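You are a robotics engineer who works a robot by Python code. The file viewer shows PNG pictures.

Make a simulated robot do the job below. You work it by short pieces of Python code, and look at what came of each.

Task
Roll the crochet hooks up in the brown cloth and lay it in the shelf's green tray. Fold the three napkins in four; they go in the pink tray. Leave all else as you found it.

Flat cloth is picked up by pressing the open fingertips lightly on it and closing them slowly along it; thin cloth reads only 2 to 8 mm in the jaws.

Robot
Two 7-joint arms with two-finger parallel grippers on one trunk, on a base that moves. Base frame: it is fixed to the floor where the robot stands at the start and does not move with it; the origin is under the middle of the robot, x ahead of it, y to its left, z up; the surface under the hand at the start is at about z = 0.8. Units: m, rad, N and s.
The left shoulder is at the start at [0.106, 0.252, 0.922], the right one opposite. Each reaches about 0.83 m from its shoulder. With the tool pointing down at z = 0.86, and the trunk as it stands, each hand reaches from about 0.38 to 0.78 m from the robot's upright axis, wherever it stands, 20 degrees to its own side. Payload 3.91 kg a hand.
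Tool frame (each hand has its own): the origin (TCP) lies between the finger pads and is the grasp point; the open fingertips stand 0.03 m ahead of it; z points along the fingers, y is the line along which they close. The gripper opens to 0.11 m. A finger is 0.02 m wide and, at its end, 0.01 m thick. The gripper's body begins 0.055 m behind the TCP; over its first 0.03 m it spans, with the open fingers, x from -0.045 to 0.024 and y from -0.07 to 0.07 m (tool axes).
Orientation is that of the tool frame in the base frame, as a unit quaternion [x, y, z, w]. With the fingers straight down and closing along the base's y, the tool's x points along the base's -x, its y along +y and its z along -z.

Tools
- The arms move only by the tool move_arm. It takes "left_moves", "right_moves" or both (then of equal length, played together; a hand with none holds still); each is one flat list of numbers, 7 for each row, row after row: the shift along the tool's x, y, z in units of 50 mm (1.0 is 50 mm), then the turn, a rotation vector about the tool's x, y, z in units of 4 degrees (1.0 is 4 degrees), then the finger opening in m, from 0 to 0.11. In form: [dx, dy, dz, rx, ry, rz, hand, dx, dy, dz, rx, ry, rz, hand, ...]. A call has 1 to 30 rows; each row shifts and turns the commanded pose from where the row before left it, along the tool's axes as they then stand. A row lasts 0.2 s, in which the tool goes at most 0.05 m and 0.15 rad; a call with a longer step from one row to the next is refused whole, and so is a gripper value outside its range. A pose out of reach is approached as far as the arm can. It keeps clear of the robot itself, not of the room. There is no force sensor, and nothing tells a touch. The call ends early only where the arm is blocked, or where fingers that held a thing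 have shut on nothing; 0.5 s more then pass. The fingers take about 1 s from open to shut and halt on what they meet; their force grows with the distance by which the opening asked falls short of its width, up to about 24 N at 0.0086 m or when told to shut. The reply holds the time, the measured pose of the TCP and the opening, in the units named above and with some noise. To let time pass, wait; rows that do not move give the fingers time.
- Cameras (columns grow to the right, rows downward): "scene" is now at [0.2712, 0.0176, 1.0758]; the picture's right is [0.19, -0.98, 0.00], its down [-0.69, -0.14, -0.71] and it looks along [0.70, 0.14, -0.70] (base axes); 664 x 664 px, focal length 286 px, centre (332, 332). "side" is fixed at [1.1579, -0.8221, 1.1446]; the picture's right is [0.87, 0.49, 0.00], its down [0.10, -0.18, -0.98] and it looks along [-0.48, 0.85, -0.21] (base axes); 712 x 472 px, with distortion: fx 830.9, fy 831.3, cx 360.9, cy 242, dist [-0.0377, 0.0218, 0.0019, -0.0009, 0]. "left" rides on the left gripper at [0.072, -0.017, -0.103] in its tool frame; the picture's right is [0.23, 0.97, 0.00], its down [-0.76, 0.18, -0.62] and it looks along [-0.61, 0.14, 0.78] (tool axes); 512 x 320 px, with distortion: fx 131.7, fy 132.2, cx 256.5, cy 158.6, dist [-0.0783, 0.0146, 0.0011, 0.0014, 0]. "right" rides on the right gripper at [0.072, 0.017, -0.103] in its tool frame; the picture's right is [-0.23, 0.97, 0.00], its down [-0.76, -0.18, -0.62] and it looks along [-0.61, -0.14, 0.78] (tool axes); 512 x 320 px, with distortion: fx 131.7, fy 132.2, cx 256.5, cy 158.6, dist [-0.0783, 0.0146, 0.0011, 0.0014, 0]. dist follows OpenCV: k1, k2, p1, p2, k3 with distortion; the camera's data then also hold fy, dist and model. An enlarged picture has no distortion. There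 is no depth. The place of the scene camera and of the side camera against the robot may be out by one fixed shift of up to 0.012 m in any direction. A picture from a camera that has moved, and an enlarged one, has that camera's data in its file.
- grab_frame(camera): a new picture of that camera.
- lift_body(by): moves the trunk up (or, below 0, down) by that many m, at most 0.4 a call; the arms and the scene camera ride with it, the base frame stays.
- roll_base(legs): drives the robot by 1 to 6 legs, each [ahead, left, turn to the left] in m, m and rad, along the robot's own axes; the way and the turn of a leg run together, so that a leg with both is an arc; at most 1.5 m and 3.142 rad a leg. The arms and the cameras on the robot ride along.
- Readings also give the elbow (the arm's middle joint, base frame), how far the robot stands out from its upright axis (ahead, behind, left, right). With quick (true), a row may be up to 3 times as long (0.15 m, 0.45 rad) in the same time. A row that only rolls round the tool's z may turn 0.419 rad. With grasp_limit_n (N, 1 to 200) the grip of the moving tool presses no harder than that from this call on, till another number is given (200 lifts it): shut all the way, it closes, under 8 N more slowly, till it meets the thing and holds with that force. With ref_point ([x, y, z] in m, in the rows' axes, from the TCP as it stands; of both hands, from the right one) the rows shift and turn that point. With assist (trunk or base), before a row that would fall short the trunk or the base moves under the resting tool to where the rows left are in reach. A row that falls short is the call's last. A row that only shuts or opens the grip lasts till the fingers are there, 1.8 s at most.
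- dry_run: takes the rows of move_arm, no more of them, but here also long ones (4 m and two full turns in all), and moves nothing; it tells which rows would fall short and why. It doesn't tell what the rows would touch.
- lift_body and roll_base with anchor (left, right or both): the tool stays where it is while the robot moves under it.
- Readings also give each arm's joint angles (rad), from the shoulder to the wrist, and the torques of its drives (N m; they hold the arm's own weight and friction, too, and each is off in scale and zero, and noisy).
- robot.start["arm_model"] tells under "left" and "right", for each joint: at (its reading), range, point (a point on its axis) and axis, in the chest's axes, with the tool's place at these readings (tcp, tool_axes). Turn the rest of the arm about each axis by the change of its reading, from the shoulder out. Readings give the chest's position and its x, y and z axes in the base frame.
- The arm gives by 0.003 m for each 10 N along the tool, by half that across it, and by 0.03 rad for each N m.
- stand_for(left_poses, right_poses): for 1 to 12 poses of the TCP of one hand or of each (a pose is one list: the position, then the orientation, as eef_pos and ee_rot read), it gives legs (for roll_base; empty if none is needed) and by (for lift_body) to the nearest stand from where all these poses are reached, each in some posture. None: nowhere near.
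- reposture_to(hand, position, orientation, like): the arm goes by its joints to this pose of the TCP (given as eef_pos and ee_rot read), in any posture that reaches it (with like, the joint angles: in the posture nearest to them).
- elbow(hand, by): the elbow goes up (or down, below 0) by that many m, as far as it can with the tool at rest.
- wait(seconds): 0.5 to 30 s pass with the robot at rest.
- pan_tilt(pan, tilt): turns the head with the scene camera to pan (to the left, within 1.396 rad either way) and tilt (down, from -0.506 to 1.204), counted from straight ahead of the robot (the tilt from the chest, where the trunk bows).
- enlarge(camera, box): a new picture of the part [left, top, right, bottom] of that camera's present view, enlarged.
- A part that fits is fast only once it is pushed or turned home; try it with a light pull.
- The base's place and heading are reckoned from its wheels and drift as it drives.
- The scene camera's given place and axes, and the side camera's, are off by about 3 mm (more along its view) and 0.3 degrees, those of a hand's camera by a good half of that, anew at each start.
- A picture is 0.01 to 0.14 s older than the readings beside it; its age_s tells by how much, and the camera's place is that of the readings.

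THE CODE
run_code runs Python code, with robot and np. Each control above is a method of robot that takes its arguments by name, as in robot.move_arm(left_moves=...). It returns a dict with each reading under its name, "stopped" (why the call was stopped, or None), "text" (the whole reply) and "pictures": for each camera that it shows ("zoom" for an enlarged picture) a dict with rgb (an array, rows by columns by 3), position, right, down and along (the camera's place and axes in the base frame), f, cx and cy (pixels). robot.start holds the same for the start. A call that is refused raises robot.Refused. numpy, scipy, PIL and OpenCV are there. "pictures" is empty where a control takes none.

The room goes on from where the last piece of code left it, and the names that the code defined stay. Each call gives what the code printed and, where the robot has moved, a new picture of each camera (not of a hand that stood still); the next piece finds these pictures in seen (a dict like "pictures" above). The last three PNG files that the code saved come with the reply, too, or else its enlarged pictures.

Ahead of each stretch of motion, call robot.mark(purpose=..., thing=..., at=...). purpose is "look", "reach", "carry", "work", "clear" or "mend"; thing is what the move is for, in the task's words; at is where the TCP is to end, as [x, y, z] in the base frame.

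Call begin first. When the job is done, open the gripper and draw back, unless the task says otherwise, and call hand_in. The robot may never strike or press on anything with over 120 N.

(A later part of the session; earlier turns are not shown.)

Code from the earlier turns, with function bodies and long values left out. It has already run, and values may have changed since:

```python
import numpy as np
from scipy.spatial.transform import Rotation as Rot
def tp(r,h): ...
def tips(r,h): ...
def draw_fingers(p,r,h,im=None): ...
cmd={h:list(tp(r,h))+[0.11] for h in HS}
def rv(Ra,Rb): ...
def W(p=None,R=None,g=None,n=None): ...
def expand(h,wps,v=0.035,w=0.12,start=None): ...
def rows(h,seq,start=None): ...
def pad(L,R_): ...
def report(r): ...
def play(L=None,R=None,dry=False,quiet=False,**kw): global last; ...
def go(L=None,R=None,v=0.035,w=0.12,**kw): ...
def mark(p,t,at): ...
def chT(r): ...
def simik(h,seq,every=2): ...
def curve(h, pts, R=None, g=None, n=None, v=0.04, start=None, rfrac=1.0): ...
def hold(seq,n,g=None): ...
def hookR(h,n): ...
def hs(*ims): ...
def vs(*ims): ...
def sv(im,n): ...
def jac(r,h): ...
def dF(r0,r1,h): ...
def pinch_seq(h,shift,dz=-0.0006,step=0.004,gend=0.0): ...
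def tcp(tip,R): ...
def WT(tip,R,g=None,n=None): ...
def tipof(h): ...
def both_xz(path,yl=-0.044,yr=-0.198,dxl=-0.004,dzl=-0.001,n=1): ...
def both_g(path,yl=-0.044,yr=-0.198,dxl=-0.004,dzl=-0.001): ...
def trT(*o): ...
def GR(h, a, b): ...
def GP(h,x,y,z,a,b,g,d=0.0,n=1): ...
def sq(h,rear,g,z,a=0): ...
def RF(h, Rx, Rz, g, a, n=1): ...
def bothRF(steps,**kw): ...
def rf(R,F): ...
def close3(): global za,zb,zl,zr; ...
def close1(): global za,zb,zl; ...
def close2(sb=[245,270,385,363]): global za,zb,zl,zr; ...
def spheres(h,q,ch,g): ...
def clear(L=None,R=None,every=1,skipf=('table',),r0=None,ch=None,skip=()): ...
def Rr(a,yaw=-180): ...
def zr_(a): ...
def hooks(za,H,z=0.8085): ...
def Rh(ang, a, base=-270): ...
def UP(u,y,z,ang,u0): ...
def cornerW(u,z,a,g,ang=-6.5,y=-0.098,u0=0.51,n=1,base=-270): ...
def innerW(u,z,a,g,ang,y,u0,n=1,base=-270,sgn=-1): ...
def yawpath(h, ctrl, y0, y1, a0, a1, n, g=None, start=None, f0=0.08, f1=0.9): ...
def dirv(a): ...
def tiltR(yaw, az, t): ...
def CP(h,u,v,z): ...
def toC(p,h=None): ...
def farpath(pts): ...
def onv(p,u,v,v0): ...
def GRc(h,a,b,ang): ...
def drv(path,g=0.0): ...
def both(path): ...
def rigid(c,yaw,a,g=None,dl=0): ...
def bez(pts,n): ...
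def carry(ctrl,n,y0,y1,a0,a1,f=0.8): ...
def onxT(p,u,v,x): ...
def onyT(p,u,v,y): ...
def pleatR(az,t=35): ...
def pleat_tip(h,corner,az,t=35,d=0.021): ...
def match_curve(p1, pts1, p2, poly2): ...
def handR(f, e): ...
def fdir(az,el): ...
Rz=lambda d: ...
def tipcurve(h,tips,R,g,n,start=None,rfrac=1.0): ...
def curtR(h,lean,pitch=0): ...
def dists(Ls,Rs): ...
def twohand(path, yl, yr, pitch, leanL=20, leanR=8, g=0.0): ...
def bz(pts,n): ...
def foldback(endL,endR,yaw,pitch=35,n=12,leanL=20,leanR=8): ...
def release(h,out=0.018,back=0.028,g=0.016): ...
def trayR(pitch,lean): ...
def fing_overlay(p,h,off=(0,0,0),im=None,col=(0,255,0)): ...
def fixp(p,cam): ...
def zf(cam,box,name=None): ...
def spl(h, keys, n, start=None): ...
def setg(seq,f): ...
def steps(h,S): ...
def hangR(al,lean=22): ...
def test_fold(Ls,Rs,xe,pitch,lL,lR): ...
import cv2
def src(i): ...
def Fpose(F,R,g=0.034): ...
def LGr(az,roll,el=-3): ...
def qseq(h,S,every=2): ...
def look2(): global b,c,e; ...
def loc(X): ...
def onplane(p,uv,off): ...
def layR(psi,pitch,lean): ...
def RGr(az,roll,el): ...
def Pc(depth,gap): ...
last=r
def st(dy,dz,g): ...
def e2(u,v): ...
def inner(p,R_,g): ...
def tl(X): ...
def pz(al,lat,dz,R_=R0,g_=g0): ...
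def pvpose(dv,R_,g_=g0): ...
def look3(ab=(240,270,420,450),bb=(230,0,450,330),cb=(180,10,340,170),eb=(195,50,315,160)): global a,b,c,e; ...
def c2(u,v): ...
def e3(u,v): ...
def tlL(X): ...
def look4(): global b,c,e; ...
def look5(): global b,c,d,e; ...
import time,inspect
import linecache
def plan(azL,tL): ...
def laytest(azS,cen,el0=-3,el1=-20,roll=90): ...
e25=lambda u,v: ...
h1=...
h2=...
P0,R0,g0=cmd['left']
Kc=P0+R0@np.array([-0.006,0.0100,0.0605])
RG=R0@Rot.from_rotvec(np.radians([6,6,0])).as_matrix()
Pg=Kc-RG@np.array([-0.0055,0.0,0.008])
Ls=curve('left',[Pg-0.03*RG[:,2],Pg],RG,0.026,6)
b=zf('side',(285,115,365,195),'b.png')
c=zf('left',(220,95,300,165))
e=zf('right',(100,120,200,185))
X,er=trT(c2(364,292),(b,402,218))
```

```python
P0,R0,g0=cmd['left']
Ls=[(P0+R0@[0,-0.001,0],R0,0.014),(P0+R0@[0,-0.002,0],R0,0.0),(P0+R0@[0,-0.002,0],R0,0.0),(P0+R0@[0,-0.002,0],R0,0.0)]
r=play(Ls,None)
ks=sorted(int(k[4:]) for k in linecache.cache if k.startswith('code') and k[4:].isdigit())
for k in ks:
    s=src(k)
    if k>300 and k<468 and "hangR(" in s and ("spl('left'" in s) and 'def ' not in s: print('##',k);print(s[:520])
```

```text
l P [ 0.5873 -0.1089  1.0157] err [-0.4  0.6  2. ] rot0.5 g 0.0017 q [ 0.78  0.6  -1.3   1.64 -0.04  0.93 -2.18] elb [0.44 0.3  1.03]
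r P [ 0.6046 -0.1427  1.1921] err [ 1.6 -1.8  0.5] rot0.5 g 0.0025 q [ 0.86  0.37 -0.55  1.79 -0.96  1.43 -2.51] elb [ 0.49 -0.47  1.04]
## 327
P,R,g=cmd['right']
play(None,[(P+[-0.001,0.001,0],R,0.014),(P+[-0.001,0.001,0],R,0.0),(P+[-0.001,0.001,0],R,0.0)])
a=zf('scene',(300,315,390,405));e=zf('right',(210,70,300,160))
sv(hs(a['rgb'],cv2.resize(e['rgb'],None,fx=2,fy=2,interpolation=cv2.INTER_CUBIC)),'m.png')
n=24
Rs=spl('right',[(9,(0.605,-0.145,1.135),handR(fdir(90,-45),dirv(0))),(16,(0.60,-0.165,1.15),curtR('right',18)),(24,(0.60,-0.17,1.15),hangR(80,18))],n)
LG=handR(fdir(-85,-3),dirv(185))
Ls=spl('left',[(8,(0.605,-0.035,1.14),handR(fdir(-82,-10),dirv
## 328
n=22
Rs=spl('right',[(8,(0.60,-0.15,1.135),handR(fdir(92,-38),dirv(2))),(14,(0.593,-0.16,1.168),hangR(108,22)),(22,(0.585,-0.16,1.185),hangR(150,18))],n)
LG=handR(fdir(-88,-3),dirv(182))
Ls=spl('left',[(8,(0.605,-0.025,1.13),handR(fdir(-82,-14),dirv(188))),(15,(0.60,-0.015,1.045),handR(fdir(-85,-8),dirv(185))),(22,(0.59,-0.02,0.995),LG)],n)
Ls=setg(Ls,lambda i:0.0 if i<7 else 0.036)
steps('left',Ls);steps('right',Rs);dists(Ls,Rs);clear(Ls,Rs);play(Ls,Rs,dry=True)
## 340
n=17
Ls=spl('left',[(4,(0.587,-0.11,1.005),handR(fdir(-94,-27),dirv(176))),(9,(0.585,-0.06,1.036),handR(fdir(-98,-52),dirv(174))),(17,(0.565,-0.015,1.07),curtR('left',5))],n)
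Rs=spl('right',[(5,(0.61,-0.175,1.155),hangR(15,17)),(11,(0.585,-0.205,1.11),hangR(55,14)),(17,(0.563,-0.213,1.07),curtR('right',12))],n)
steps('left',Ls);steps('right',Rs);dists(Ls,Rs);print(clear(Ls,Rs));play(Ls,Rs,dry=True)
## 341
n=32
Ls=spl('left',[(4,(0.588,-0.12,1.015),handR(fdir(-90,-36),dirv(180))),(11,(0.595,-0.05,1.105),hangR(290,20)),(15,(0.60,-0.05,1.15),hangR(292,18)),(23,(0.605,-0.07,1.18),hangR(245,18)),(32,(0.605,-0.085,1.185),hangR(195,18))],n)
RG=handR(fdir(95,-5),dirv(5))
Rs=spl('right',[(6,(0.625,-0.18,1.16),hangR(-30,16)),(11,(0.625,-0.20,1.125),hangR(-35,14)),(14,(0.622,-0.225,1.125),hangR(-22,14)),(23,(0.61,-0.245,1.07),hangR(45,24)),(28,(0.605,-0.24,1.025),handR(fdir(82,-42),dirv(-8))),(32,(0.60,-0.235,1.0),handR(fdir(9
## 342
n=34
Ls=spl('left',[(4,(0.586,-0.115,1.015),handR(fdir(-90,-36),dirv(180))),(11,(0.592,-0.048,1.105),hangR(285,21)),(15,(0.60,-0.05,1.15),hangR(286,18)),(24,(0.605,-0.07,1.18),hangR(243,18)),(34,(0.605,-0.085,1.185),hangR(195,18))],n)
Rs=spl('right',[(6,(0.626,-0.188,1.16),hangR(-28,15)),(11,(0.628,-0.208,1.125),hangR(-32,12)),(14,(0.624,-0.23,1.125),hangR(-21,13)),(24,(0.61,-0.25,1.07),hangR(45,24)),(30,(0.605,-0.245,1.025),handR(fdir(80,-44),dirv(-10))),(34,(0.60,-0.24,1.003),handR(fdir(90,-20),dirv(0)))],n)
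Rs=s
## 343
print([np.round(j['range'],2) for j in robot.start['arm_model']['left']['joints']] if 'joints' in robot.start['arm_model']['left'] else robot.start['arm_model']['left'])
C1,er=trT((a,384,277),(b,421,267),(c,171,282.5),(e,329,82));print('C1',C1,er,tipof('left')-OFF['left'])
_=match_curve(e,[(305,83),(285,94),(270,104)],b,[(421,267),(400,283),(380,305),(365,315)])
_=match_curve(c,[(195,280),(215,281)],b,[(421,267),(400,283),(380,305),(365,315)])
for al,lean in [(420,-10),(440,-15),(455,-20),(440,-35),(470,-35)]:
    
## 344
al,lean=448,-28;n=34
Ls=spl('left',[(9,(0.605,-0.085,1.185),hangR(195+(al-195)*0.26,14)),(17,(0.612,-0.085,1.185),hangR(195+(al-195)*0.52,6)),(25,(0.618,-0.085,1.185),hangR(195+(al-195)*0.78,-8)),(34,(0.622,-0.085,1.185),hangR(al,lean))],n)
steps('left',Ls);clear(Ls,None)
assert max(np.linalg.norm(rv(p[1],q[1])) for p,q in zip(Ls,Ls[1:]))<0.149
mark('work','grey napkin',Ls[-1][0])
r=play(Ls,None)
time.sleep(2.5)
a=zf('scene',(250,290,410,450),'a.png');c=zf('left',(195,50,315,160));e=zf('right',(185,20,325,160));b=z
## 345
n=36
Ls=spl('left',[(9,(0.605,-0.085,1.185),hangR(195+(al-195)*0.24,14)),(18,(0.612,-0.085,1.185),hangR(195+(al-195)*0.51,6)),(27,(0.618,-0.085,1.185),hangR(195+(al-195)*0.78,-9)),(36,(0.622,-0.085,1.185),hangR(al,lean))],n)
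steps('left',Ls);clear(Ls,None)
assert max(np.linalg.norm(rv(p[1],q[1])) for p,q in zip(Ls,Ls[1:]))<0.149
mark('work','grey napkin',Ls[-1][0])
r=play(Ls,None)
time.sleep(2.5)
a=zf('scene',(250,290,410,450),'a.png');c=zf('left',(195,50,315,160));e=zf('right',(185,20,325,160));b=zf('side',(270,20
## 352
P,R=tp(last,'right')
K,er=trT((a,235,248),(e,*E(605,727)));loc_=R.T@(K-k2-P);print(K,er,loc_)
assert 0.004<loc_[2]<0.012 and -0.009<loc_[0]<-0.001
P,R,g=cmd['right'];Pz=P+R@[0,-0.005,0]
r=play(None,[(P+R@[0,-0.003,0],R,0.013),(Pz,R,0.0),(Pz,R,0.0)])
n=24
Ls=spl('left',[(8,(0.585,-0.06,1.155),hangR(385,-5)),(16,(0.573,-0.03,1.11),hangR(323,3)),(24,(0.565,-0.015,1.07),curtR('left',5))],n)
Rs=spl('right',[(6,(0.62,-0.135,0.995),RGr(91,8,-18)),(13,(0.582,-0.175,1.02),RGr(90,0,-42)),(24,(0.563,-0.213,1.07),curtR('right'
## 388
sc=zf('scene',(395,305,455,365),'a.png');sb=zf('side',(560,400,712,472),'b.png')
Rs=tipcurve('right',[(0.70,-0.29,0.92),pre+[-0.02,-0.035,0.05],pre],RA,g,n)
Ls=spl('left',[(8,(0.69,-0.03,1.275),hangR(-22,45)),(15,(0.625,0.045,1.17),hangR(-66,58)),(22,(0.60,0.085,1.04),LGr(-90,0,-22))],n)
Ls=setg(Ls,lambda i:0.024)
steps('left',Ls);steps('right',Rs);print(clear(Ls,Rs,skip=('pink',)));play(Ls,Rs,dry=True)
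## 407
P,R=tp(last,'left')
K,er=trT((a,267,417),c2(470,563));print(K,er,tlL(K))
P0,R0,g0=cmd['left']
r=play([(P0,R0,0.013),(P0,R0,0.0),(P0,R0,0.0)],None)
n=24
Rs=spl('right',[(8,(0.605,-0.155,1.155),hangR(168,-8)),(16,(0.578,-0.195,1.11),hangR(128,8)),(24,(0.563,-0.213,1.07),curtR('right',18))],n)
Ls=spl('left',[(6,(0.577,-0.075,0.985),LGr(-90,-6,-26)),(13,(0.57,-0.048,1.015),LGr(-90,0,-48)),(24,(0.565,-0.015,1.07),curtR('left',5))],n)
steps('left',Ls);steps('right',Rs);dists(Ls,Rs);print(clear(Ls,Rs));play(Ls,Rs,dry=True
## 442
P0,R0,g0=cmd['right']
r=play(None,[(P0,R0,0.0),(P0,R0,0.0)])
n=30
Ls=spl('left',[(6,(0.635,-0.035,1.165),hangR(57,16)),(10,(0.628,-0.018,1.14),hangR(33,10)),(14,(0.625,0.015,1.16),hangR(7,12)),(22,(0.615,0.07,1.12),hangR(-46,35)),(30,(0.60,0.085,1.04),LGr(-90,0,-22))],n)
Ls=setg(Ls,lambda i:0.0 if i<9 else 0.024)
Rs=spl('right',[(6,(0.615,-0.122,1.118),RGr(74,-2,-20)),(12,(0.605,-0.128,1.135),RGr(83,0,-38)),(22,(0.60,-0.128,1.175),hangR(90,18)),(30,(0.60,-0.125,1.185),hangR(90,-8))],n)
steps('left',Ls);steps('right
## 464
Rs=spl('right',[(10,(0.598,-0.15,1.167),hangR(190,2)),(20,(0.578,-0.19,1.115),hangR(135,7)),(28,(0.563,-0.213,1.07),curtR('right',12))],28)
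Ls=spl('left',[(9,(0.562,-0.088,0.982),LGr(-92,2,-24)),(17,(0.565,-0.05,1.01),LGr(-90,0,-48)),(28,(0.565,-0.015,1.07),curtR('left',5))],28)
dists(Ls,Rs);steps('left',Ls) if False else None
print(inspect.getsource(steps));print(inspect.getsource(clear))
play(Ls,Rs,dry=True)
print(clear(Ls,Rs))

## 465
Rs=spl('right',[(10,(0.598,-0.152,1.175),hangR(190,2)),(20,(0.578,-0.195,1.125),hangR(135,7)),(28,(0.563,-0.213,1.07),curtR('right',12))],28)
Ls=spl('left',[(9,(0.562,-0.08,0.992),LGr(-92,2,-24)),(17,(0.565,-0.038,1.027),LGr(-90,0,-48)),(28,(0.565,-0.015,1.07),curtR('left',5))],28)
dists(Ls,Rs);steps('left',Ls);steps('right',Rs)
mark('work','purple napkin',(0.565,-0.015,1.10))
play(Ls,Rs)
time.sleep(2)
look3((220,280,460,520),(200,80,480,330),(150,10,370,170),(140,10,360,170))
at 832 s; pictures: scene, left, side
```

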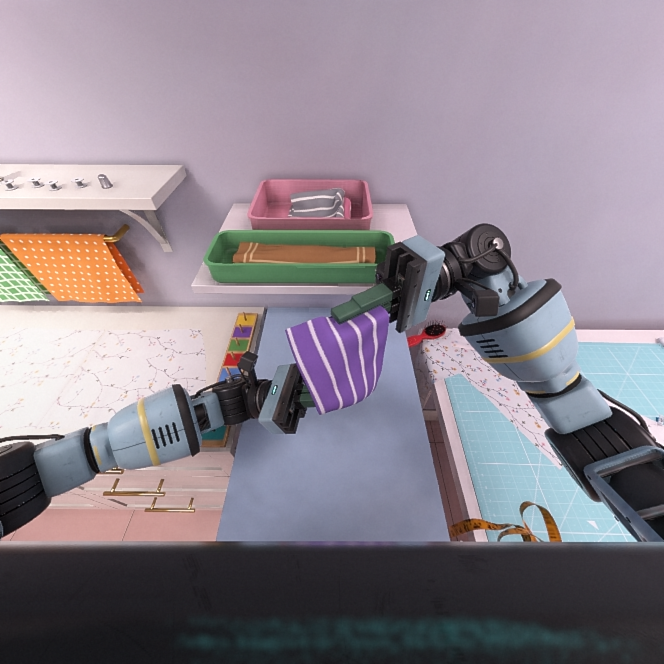

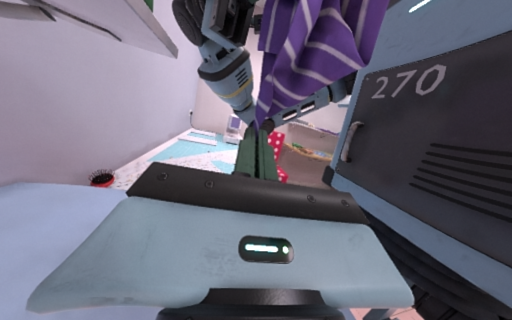

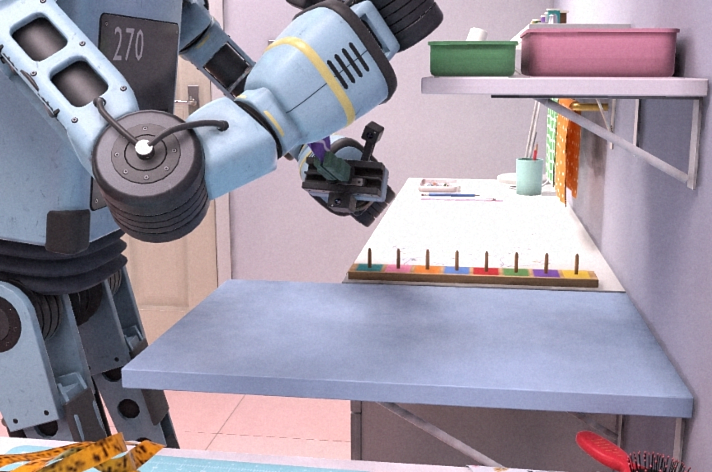

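```python
n=28
Ls=spl('left',[(6,(0.585,-0.085,1.055),LGr(-103,0,-10)),(13,(0.59,-0.05,1.125),hangR(266,42)),(20,(0.60,-0.055,1.175),hangR(270,14)),(28,(0.605,-0.075,1.185),hangR(270,-5))],n)
Rs=spl('right',[(6,(0.597,-0.148,1.175),RGr(111,90,-6)),(12,(0.603,-0.185,1.135),RGr(101,86,-12)),(18,(0.615,-0.24,1.095),RGr(93,55,-15)),(28,(0.60,-0.235,1.0),RGr(90,0,-20))],n)
Rs=setg(Rs,lambda i:0.0 if i<11 else 0.028)
steps('left',Ls);steps('right',Rs);dists(Ls,Rs);print(clear(Ls,Rs));play(Ls,Rs,dry=True)
```

```text
left max step 0.014 rot 0.1
right max step 0.012 rot 0.114
[0.162 0.156 0.15  0.145 0.14  0.136 0.132 0.128 0.125 0.125 0.129 0.135 0.145 0.157 0.169 0.182 0.193 0.203 0.21  0.217 0.221 0.226 0.229 0.232
 0.235 0.238 0.242 0.245]
{('left', 'shelf'): (np.float64(0.025), 5, 'wrist'), ('left', 'green'): (np.float64(0.039), 7, 'body'), ('right', 'shelf'): (np.float64(0.025), 0, 'wrist'), ('right', 'green'): (np.float64(0.028), 0, 'box')} jointmargin {'left': np.float64(0.31), 'right': np.float64(0.48)}
{'left': array([ 2.2435,  0.2894, -1.741 ,  1.8178, -1.0698,  1.5369, -0.1228]), 'right': array([ 0.3913,  0.8998, -0.5263,  2.0161, -1.1688,  0.9969, -1.1693])}
28 rows: every row is in reach
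at 832 s; pictures: scene, side
```

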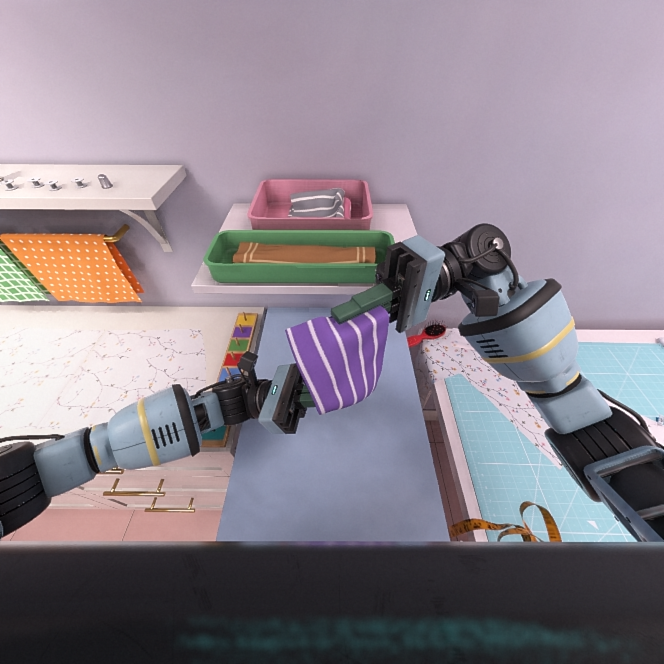

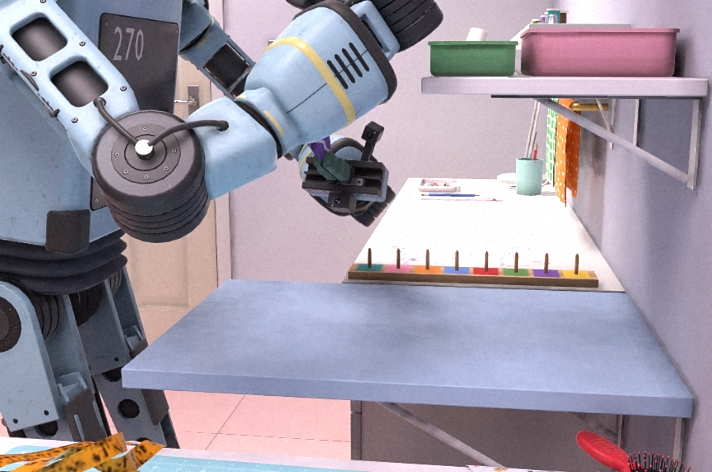

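```python
mark('mend','purple napkin',Ls[-1][0])
r=play(Ls,Rs);time.sleep(2.5)
look3((230,270,410,450),(230,0,450,300),(195,50,315,160),(170,10,330,170))
```

```text
l P [ 0.6052 -0.0755  1.2169] err [0.2 2.1 2. ] rot0.4 g 0.0017 q [ 2.56  0.19 -2.1   1.82 -0.77  1.26 -0.34] elb [0.49 0.18 1.5 ]
r P [ 0.6032 -0.265   1.0107] err [ 3.2 -1.8  0.4] rot0.4 g 0.0277 q [ 0.46  0.95 -0.62  2.   -1.1   0.95 -1.21] elb [ 0.35 -0.63  1.07]
at 842 s; pictures: scene, right, left, side, a.png, b.png, c.png
```

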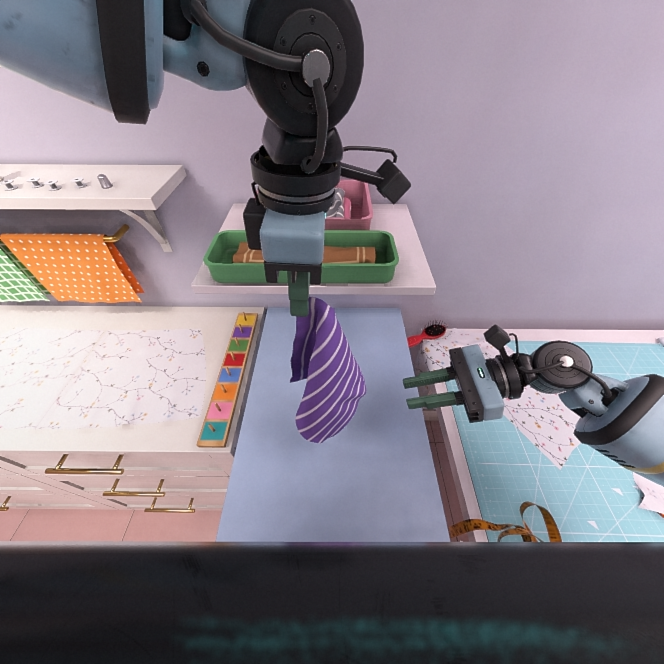

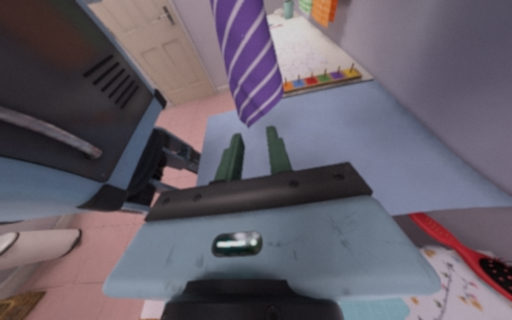

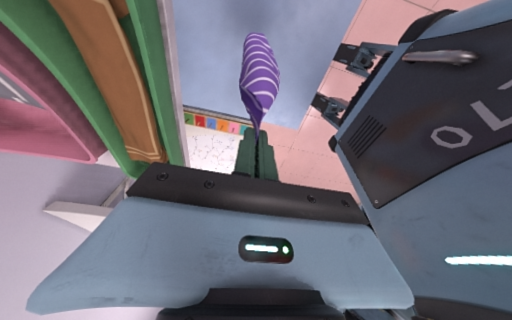

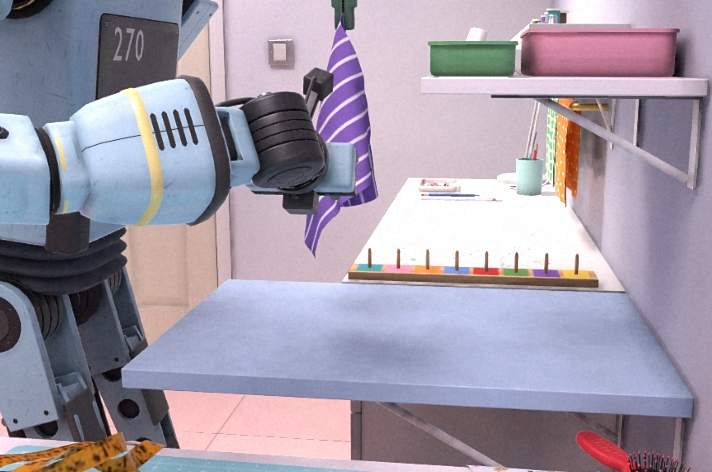

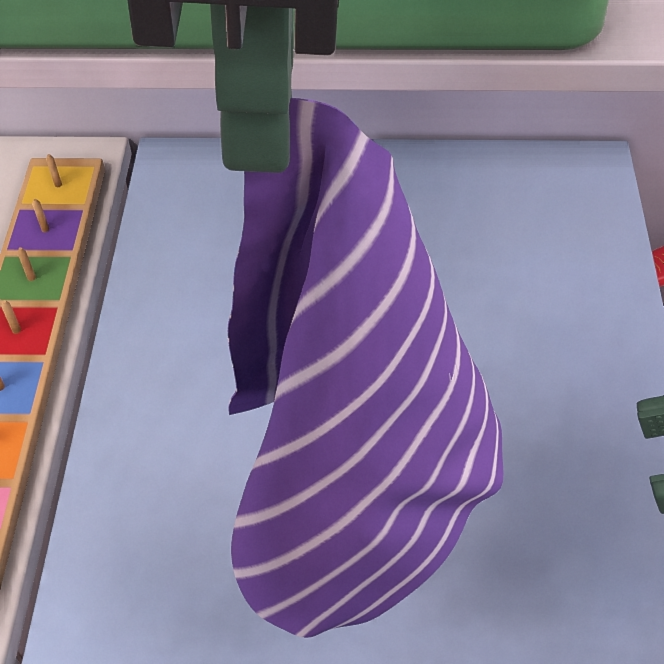

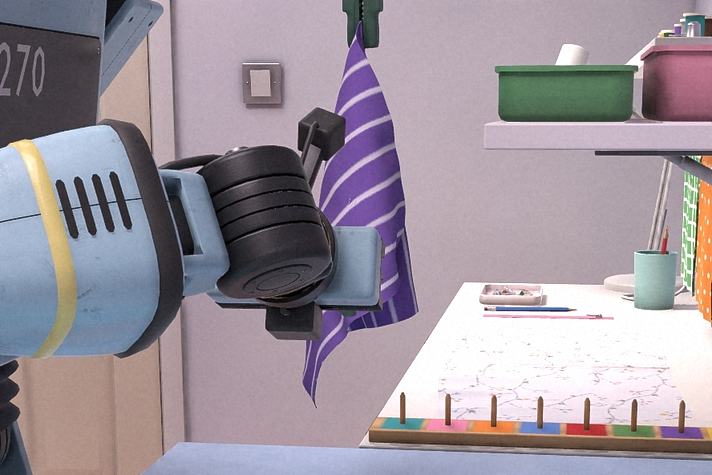

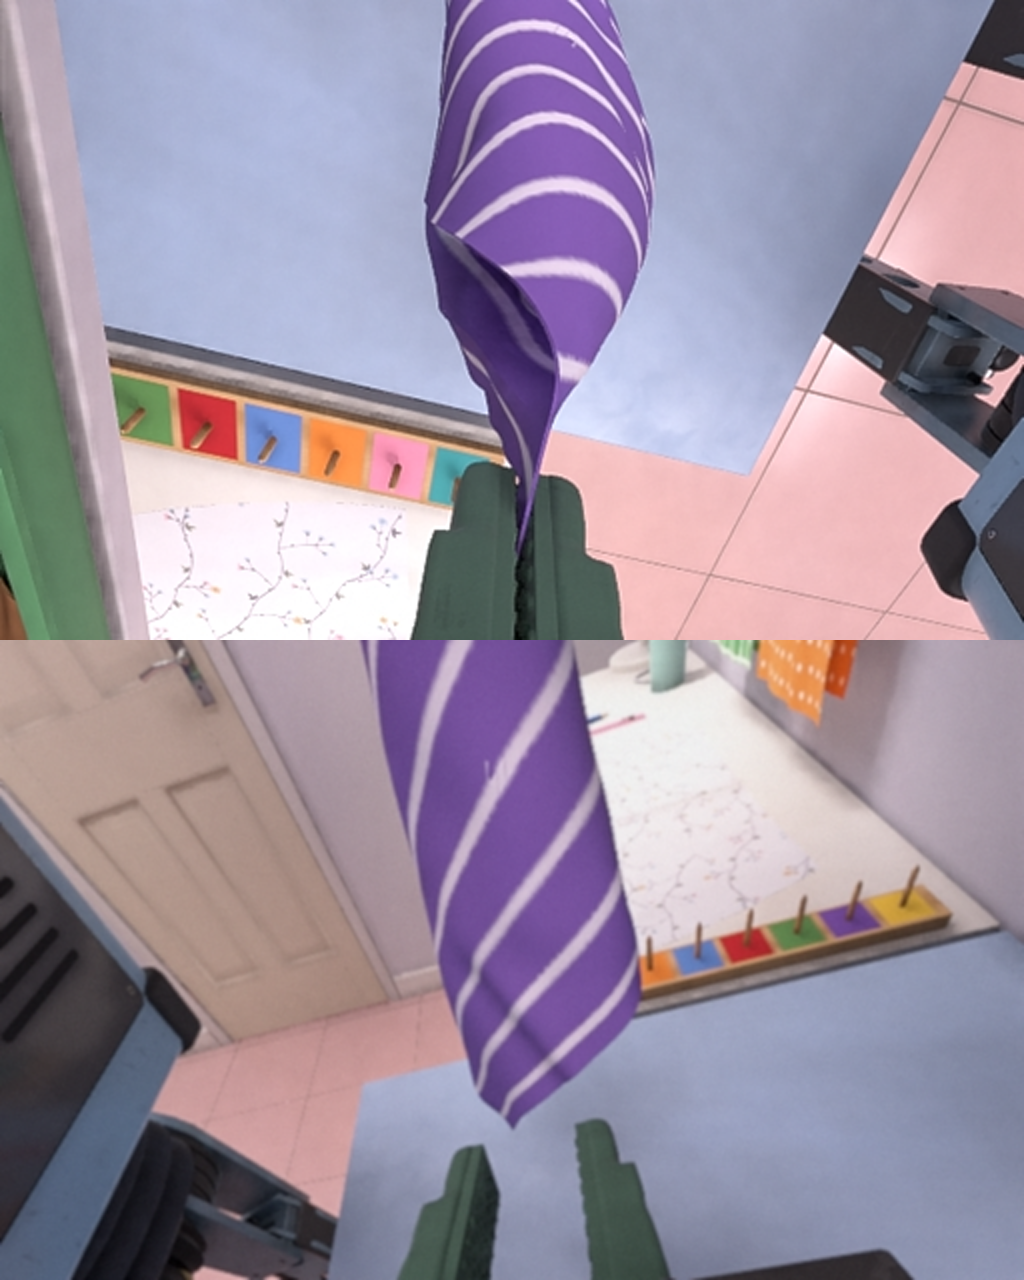

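```python
n=22
Ls=spl('left',[(8,(0.607,-0.078,1.185),hangR(222,-10)),(15,(0.608,-0.082,1.185),hangR(176,-16)),(22,(0.608,-0.085,1.185),hangR(135,-20))],n)
steps('left',Ls);print(clear(Ls,None));play(Ls,None,dry=True)
```

```text
left max step 0.001 rot 0.118
{} jointmargin {'left': np.float64(0.39)}
{'left': array([ 2.0903,  0.509 , -1.542 ,  2.1214, -1.4228,  1.3438, -2.283 ]), 'right': array([ 0.464,  0.951, -0.621,  2.002, -1.103,  0.949, -1.21 ])}
22 rows: every row is in reach
at 842 s; pictures: scene, side
```

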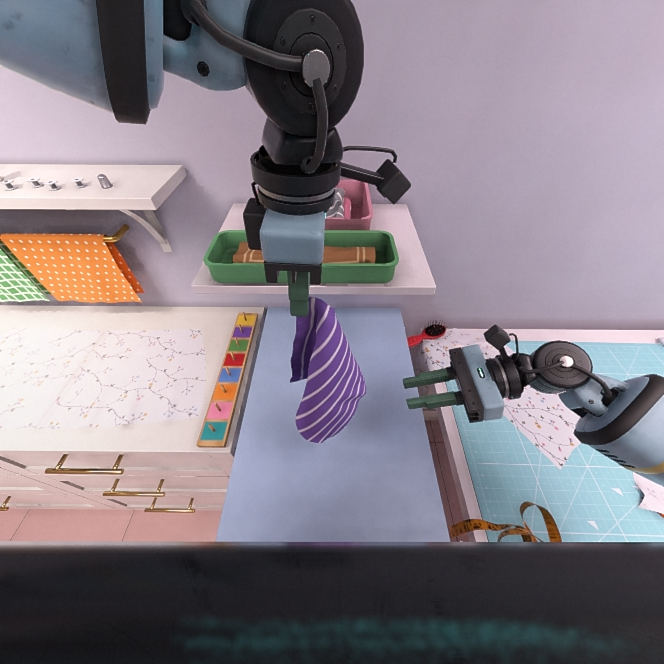

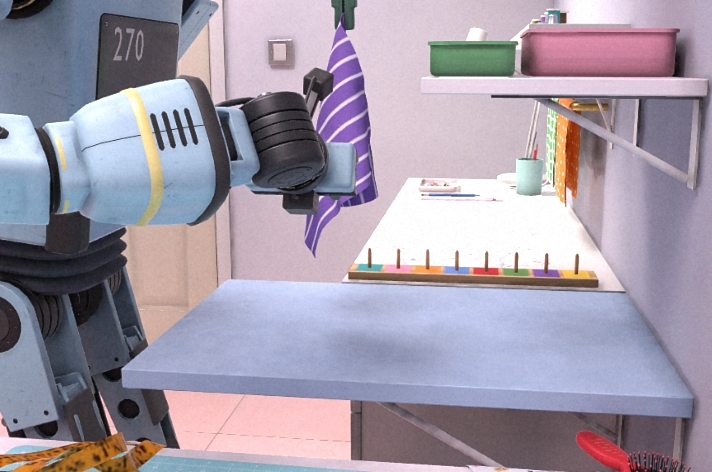

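```python
mark('mend','purple napkin',Ls[-1][0])
r=play(Ls,None);time.sleep(2.5)
look3((230,270,410,450),(230,0,450,300),(195,70,315,180),(170,10,330,170))
```

```text
l P [ 0.6012 -0.0754  1.215 ] err [0.4 2.4 1.8] rot0.2 g 0.0017 q [ 2.3   0.5  -1.75  2.12 -1.31  1.16 -2.33] elb [0.52 0.27 1.43]
r P [ 0.6032 -0.2647  1.0109] err [ 3.2 -1.5  0.6] rot0.5 g 0.0277 q [ 0.46  0.95 -0.62  2.   -1.1   0.95 -1.21] elb [ 0.35 -0.63  1.07]
at 849 s; pictures: scene, left, side, a.png, b.png, c.png
```

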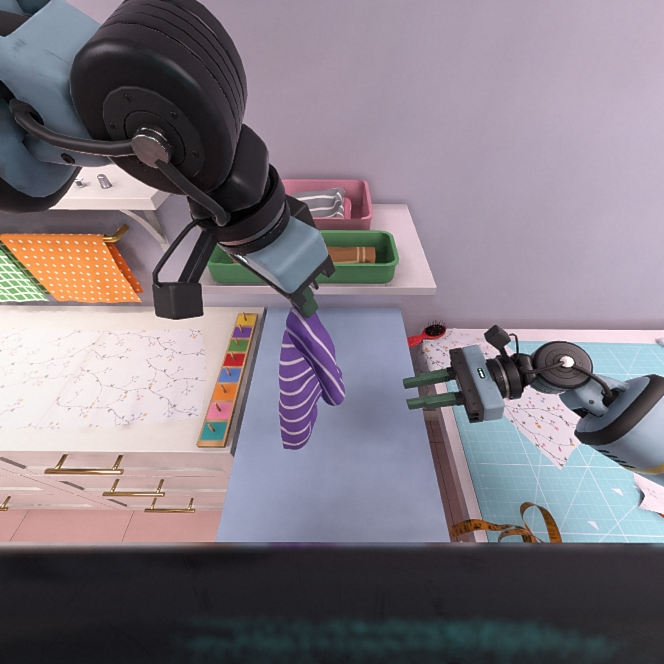

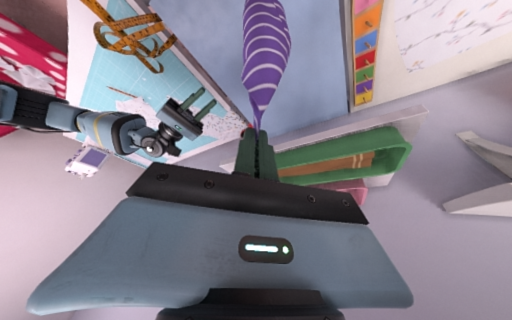

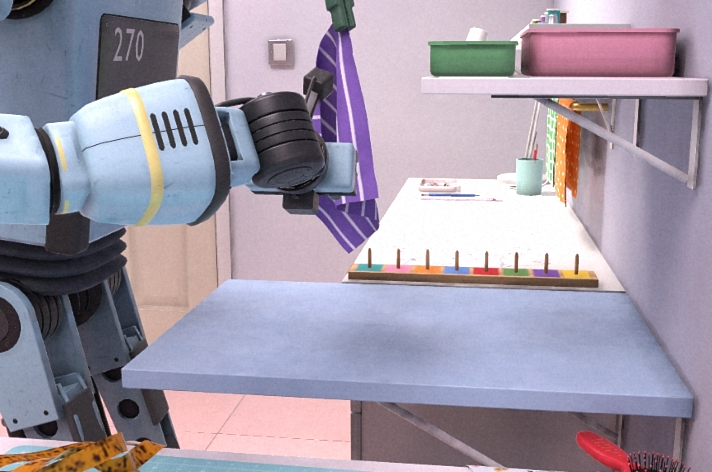

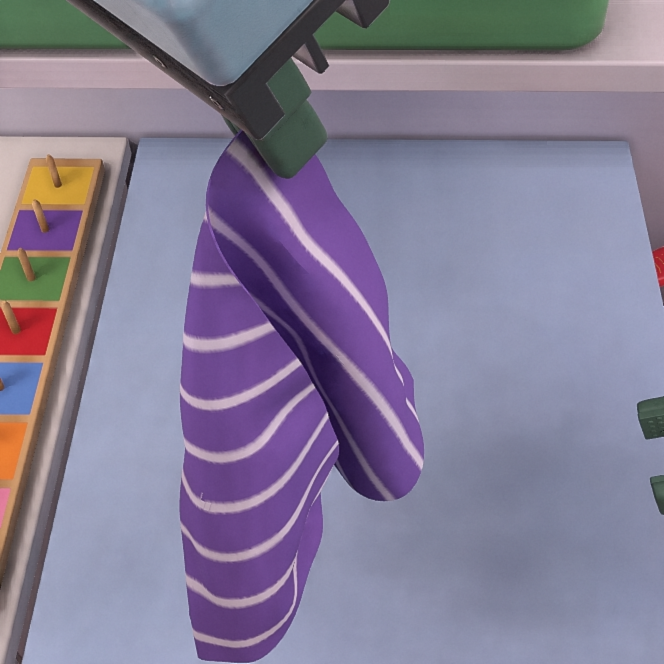

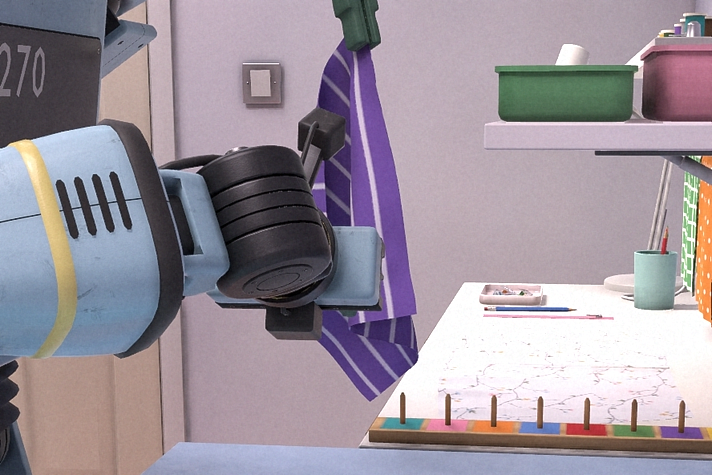

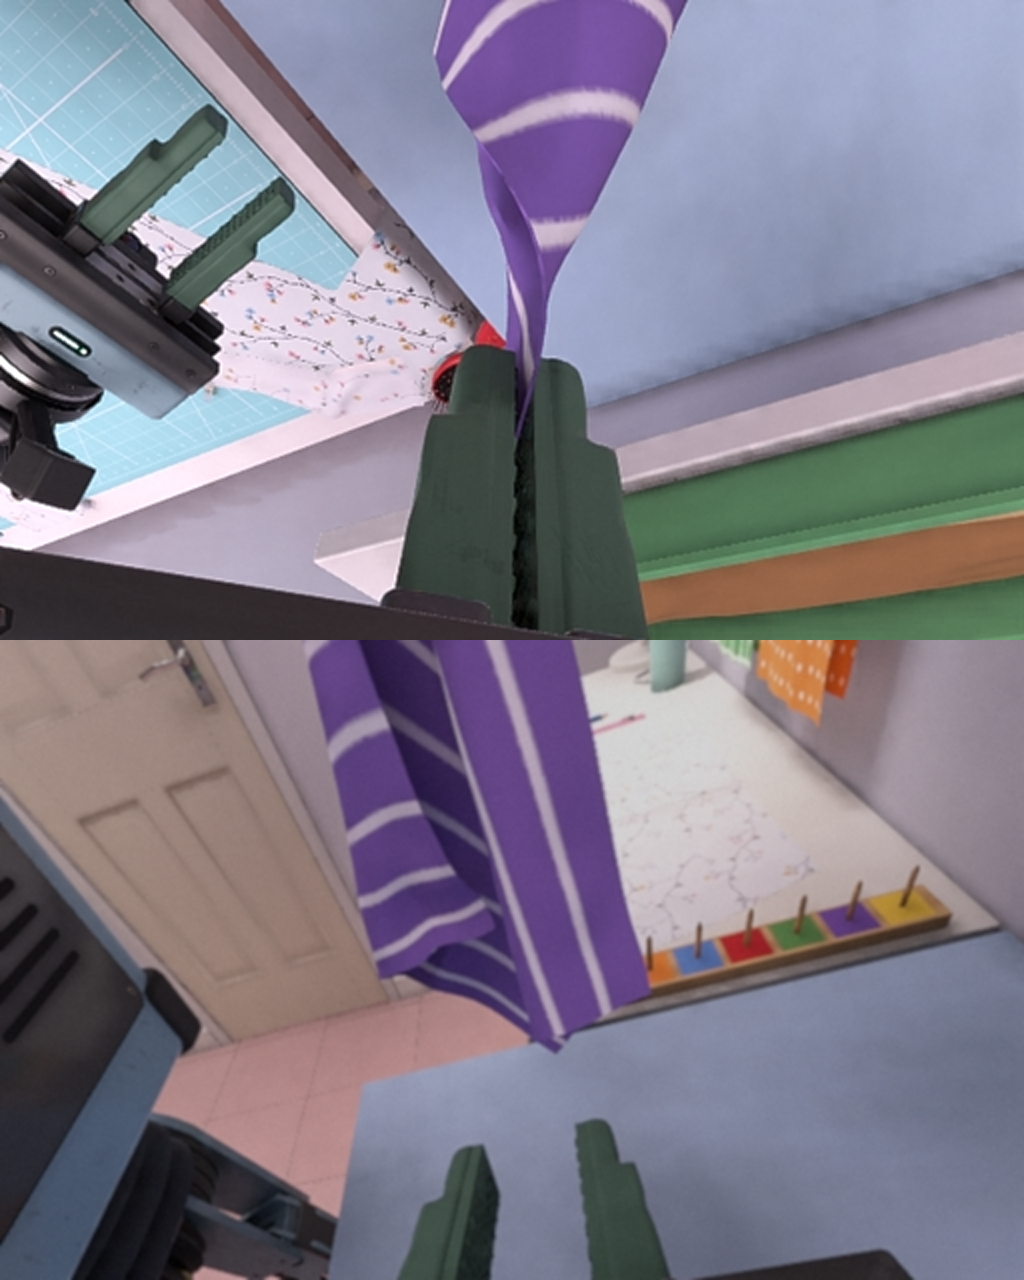

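```python
a=zf('scene',(285,365,355,435),'a.png');e=zf('right',(205,45,295,125));c=zf('left',(230,0,300,100))
sv(vs(cv2.resize(c['rgb'],None,fx=2,fy=2,interpolation=cv2.INTER_CUBIC),cv2.resize(np.clip(255*(e['rgb']/255.)**0.7,0,255).astype(np.uint8),None,fx=2,fy=2,interpolation=cv2.INTER_CUBIC)),'c.png')
b=zf('side',(290,130,400,260),'b.png')
```

```text
at 849 s; pictures: a.png, c.png, b.png
```

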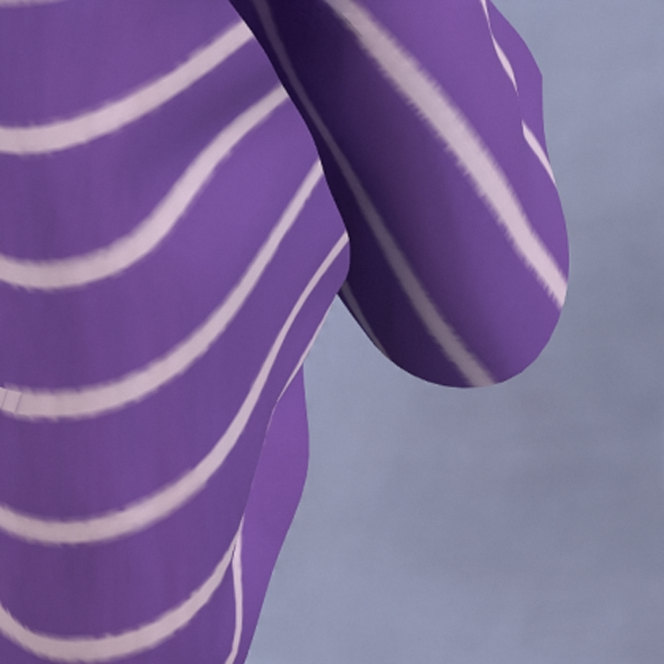

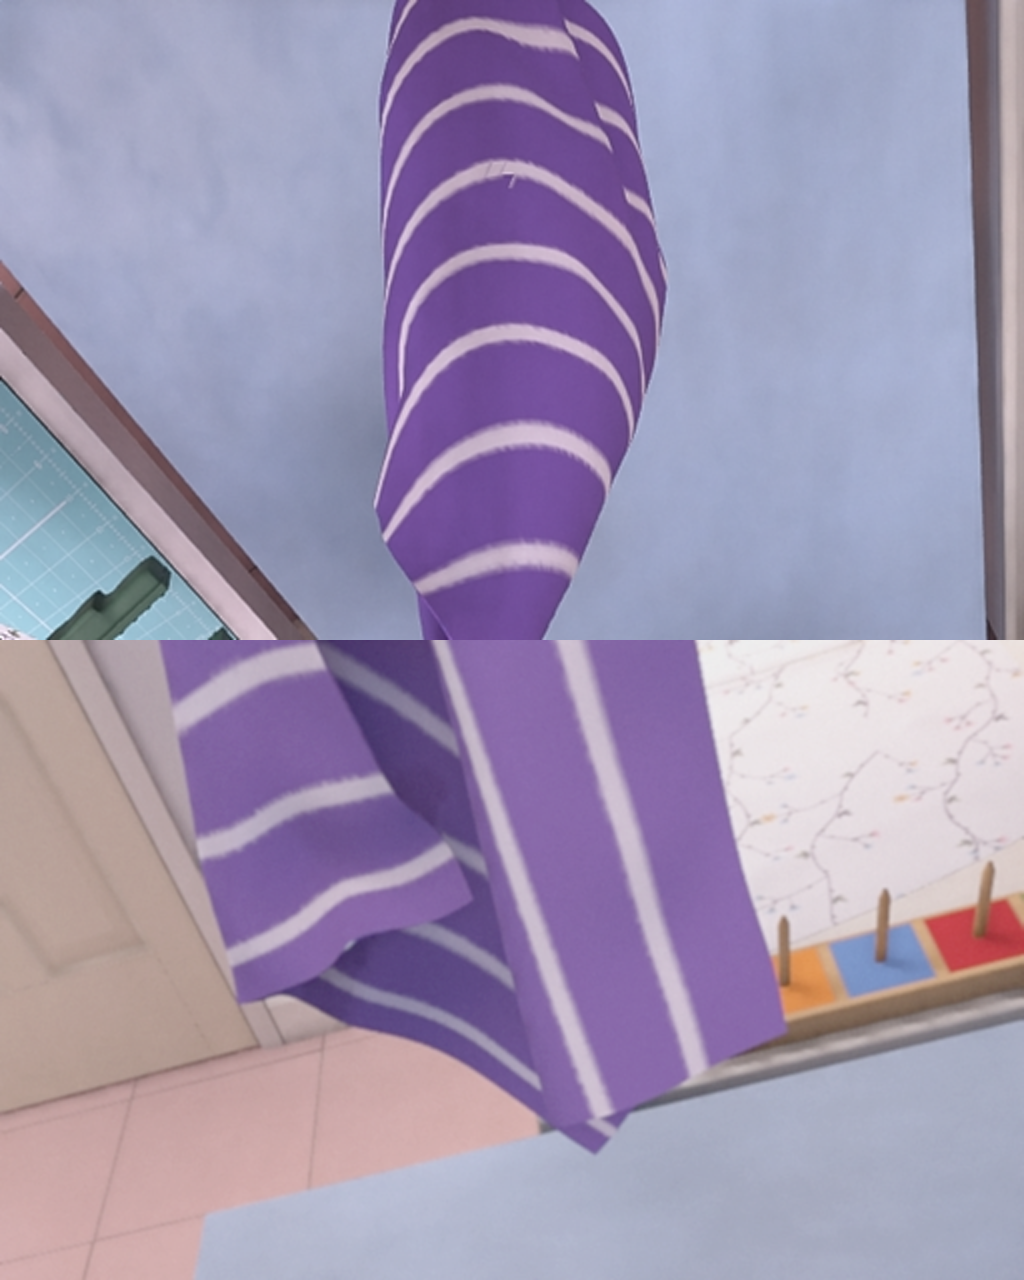

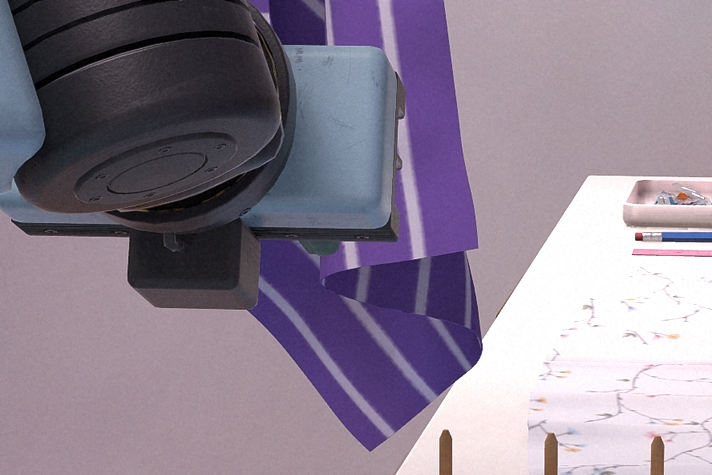

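```python
P,R=tp(last,'right')
poly=[(230,0),(250,30),(287,88),(305,125),(322,160),(347,225),(350,255),(340,290),(325,325),(300,370),(280,400),(262,460),(242,520),(238,560),(240,664)]
ee=lambda L:[(u/2,(v-640)/2) for u,v in L]
h1=match_curve(e,ee([(322,655),(388,785),(455,850),(473,902)]),a,poly)
print('lower hem');h2=match_curve(e,ee([(430,915),(390,930),(350,945),(300,980),(240,1000)]),a,[(340,290),(325,325),(303,370),(308,420),(308,470),(295,520),(270,580),(245,664)])
print('lobe of other flap',trT((a,483,384),e3(600,1113),(b,340,268)),trT((a,563,298),e3(695,1072),(b,417,257)),'D',trT(e3(788,1029),(b,478,247)))
print('far corner',trT(e3(596,1154),(b,370,451)))
```

```text
(161.0, 7.5) [348. 240.] [ 0.5708 -0.0961  1.0527] [0.0001, 0.0001]
(194.0, 72.5) [340. 291.] [ 0.5749 -0.0938  1.029 ] [0.0, 0.0]
(227.5, 105.0) [342. 282.] [ 0.585  -0.0935  1.0138] [0.0, 0.0]
(236.5, 131.0) [328. 318.] [ 0.5853 -0.0906  1.001 ] [0.0001, 0.0001]
lower hem
(215.0, 137.5) [304. 382.] [ 0.5739 -0.0868  0.999 ] [0.0001, 0.0001]
(195.0, 145.0) [308. 437.] [ 0.5637 -0.0879  0.9987] [0.0001, 0.0001]
(175.0, 152.5) [300. 502.] [ 0.5527 -0.0869  0.9973] [0.0001, 0.0001]
(150.0, 170.0) [257. 624.] [ 0.5351 -0.0802  0.9892] [0.0001, 0.0001]
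(120.0, 180.0) [245. 664.] [ 0.5228 -0.0811  0.9916] [0.0049, 0.0049]
lobe of other flap (array([ 0.6007, -0.1186,  0.961 ]), [0.0069, 0.0057, 0.0056]) (array([ 0.6241, -0.1308,  0.9682]), [0.0152, 0.0063, 0.009]) D (array([ 0.6526, -0.1301,  0.9766]), [0.0011, 0.0011])
far corner (array([ 0.5986, -0.0308,  0.8786]), [0.0009, 0.0009])
at 849 s; pictures: none, as the robot has not moved
```

```python
n=12
Ls=spl('left',[(6,(0.604,-0.08,1.186),hangR(117,-30)),(12,(0.60,-0.075,1.187),hangR(98,-40))],n)
steps('left',Ls);print(clear(Ls,None));play(Ls,None,dry=True)
```

```text
left max step 0.002 rot 0.063
left row 11 unreach 0.014
{} jointmargin {'left': np.float64(0.0)}
{'left': array([ 1.2891,  0.5598, -0.7455,  2.2325, -1.5958,  1.5613, -3.002 ]), 'right': array([ 0.464,  0.951, -0.62 ,  2.005, -1.105,  0.949, -1.21 ])}
12 rows: every row is in reach
at 849 s; pictures: scene, side
```

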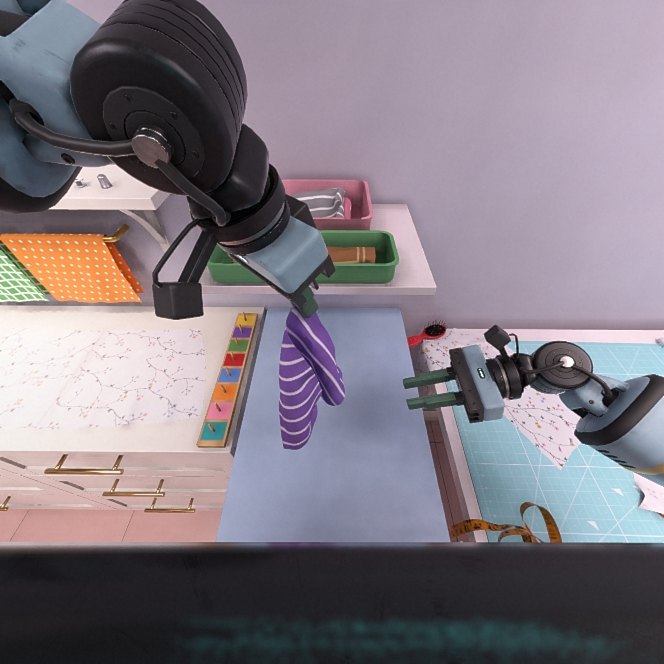

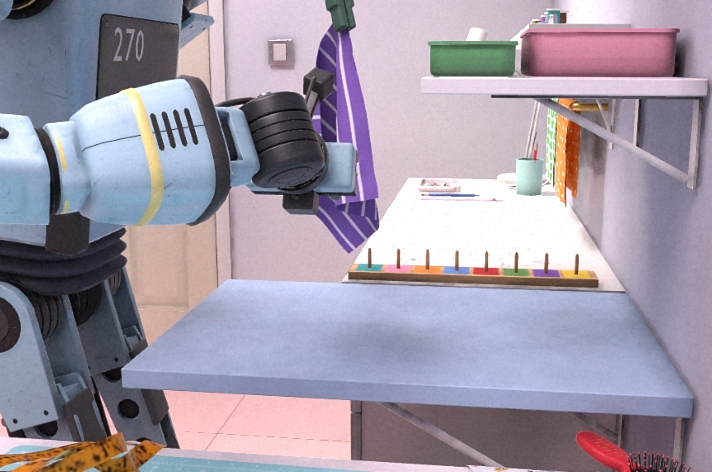

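```python
Ls=spl('left',[(6,(0.604,-0.08,1.186),hangR(119,-30)),(12,(0.60,-0.075,1.187),hangR(103,-40))],n)
Rs=tipcurve('right',[(0.63,-0.20,0.99)],RGr(110,0,-10),0.03,12)
clear(Ls,Rs)
r=play(Ls,Rs);time.sleep(2.5)
look3((250,300,390,440),(230,0,450,300),(195,10,335,160),(180,20,320,160))
```

```text
{('right', 'shelf'): (np.float64(0.024), 11, 'cam')} jointmargin {'left': np.float64(0.02), 'right': np.float64(0.52)}
l P [ 0.5956 -0.0543  1.2122] err [-0.1  1.9  2.2] rot0.4 g 0.0017 q [ 1.85  0.82 -1.4   2.24 -1.39  1.03 -3.01] elb [0.5  0.36 1.3 ]
r P [ 0.6426 -0.2294  0.9959] err [ 2.5 -1.6  0.7] rot0.7 g 0.0305 q [ 0.69  0.62 -0.71  1.53 -0.95  1.41 -1.49] elb [ 0.43 -0.54  1.03]
at 855 s; pictures: scene, right, left, side, a.png, b.png, c.png
```

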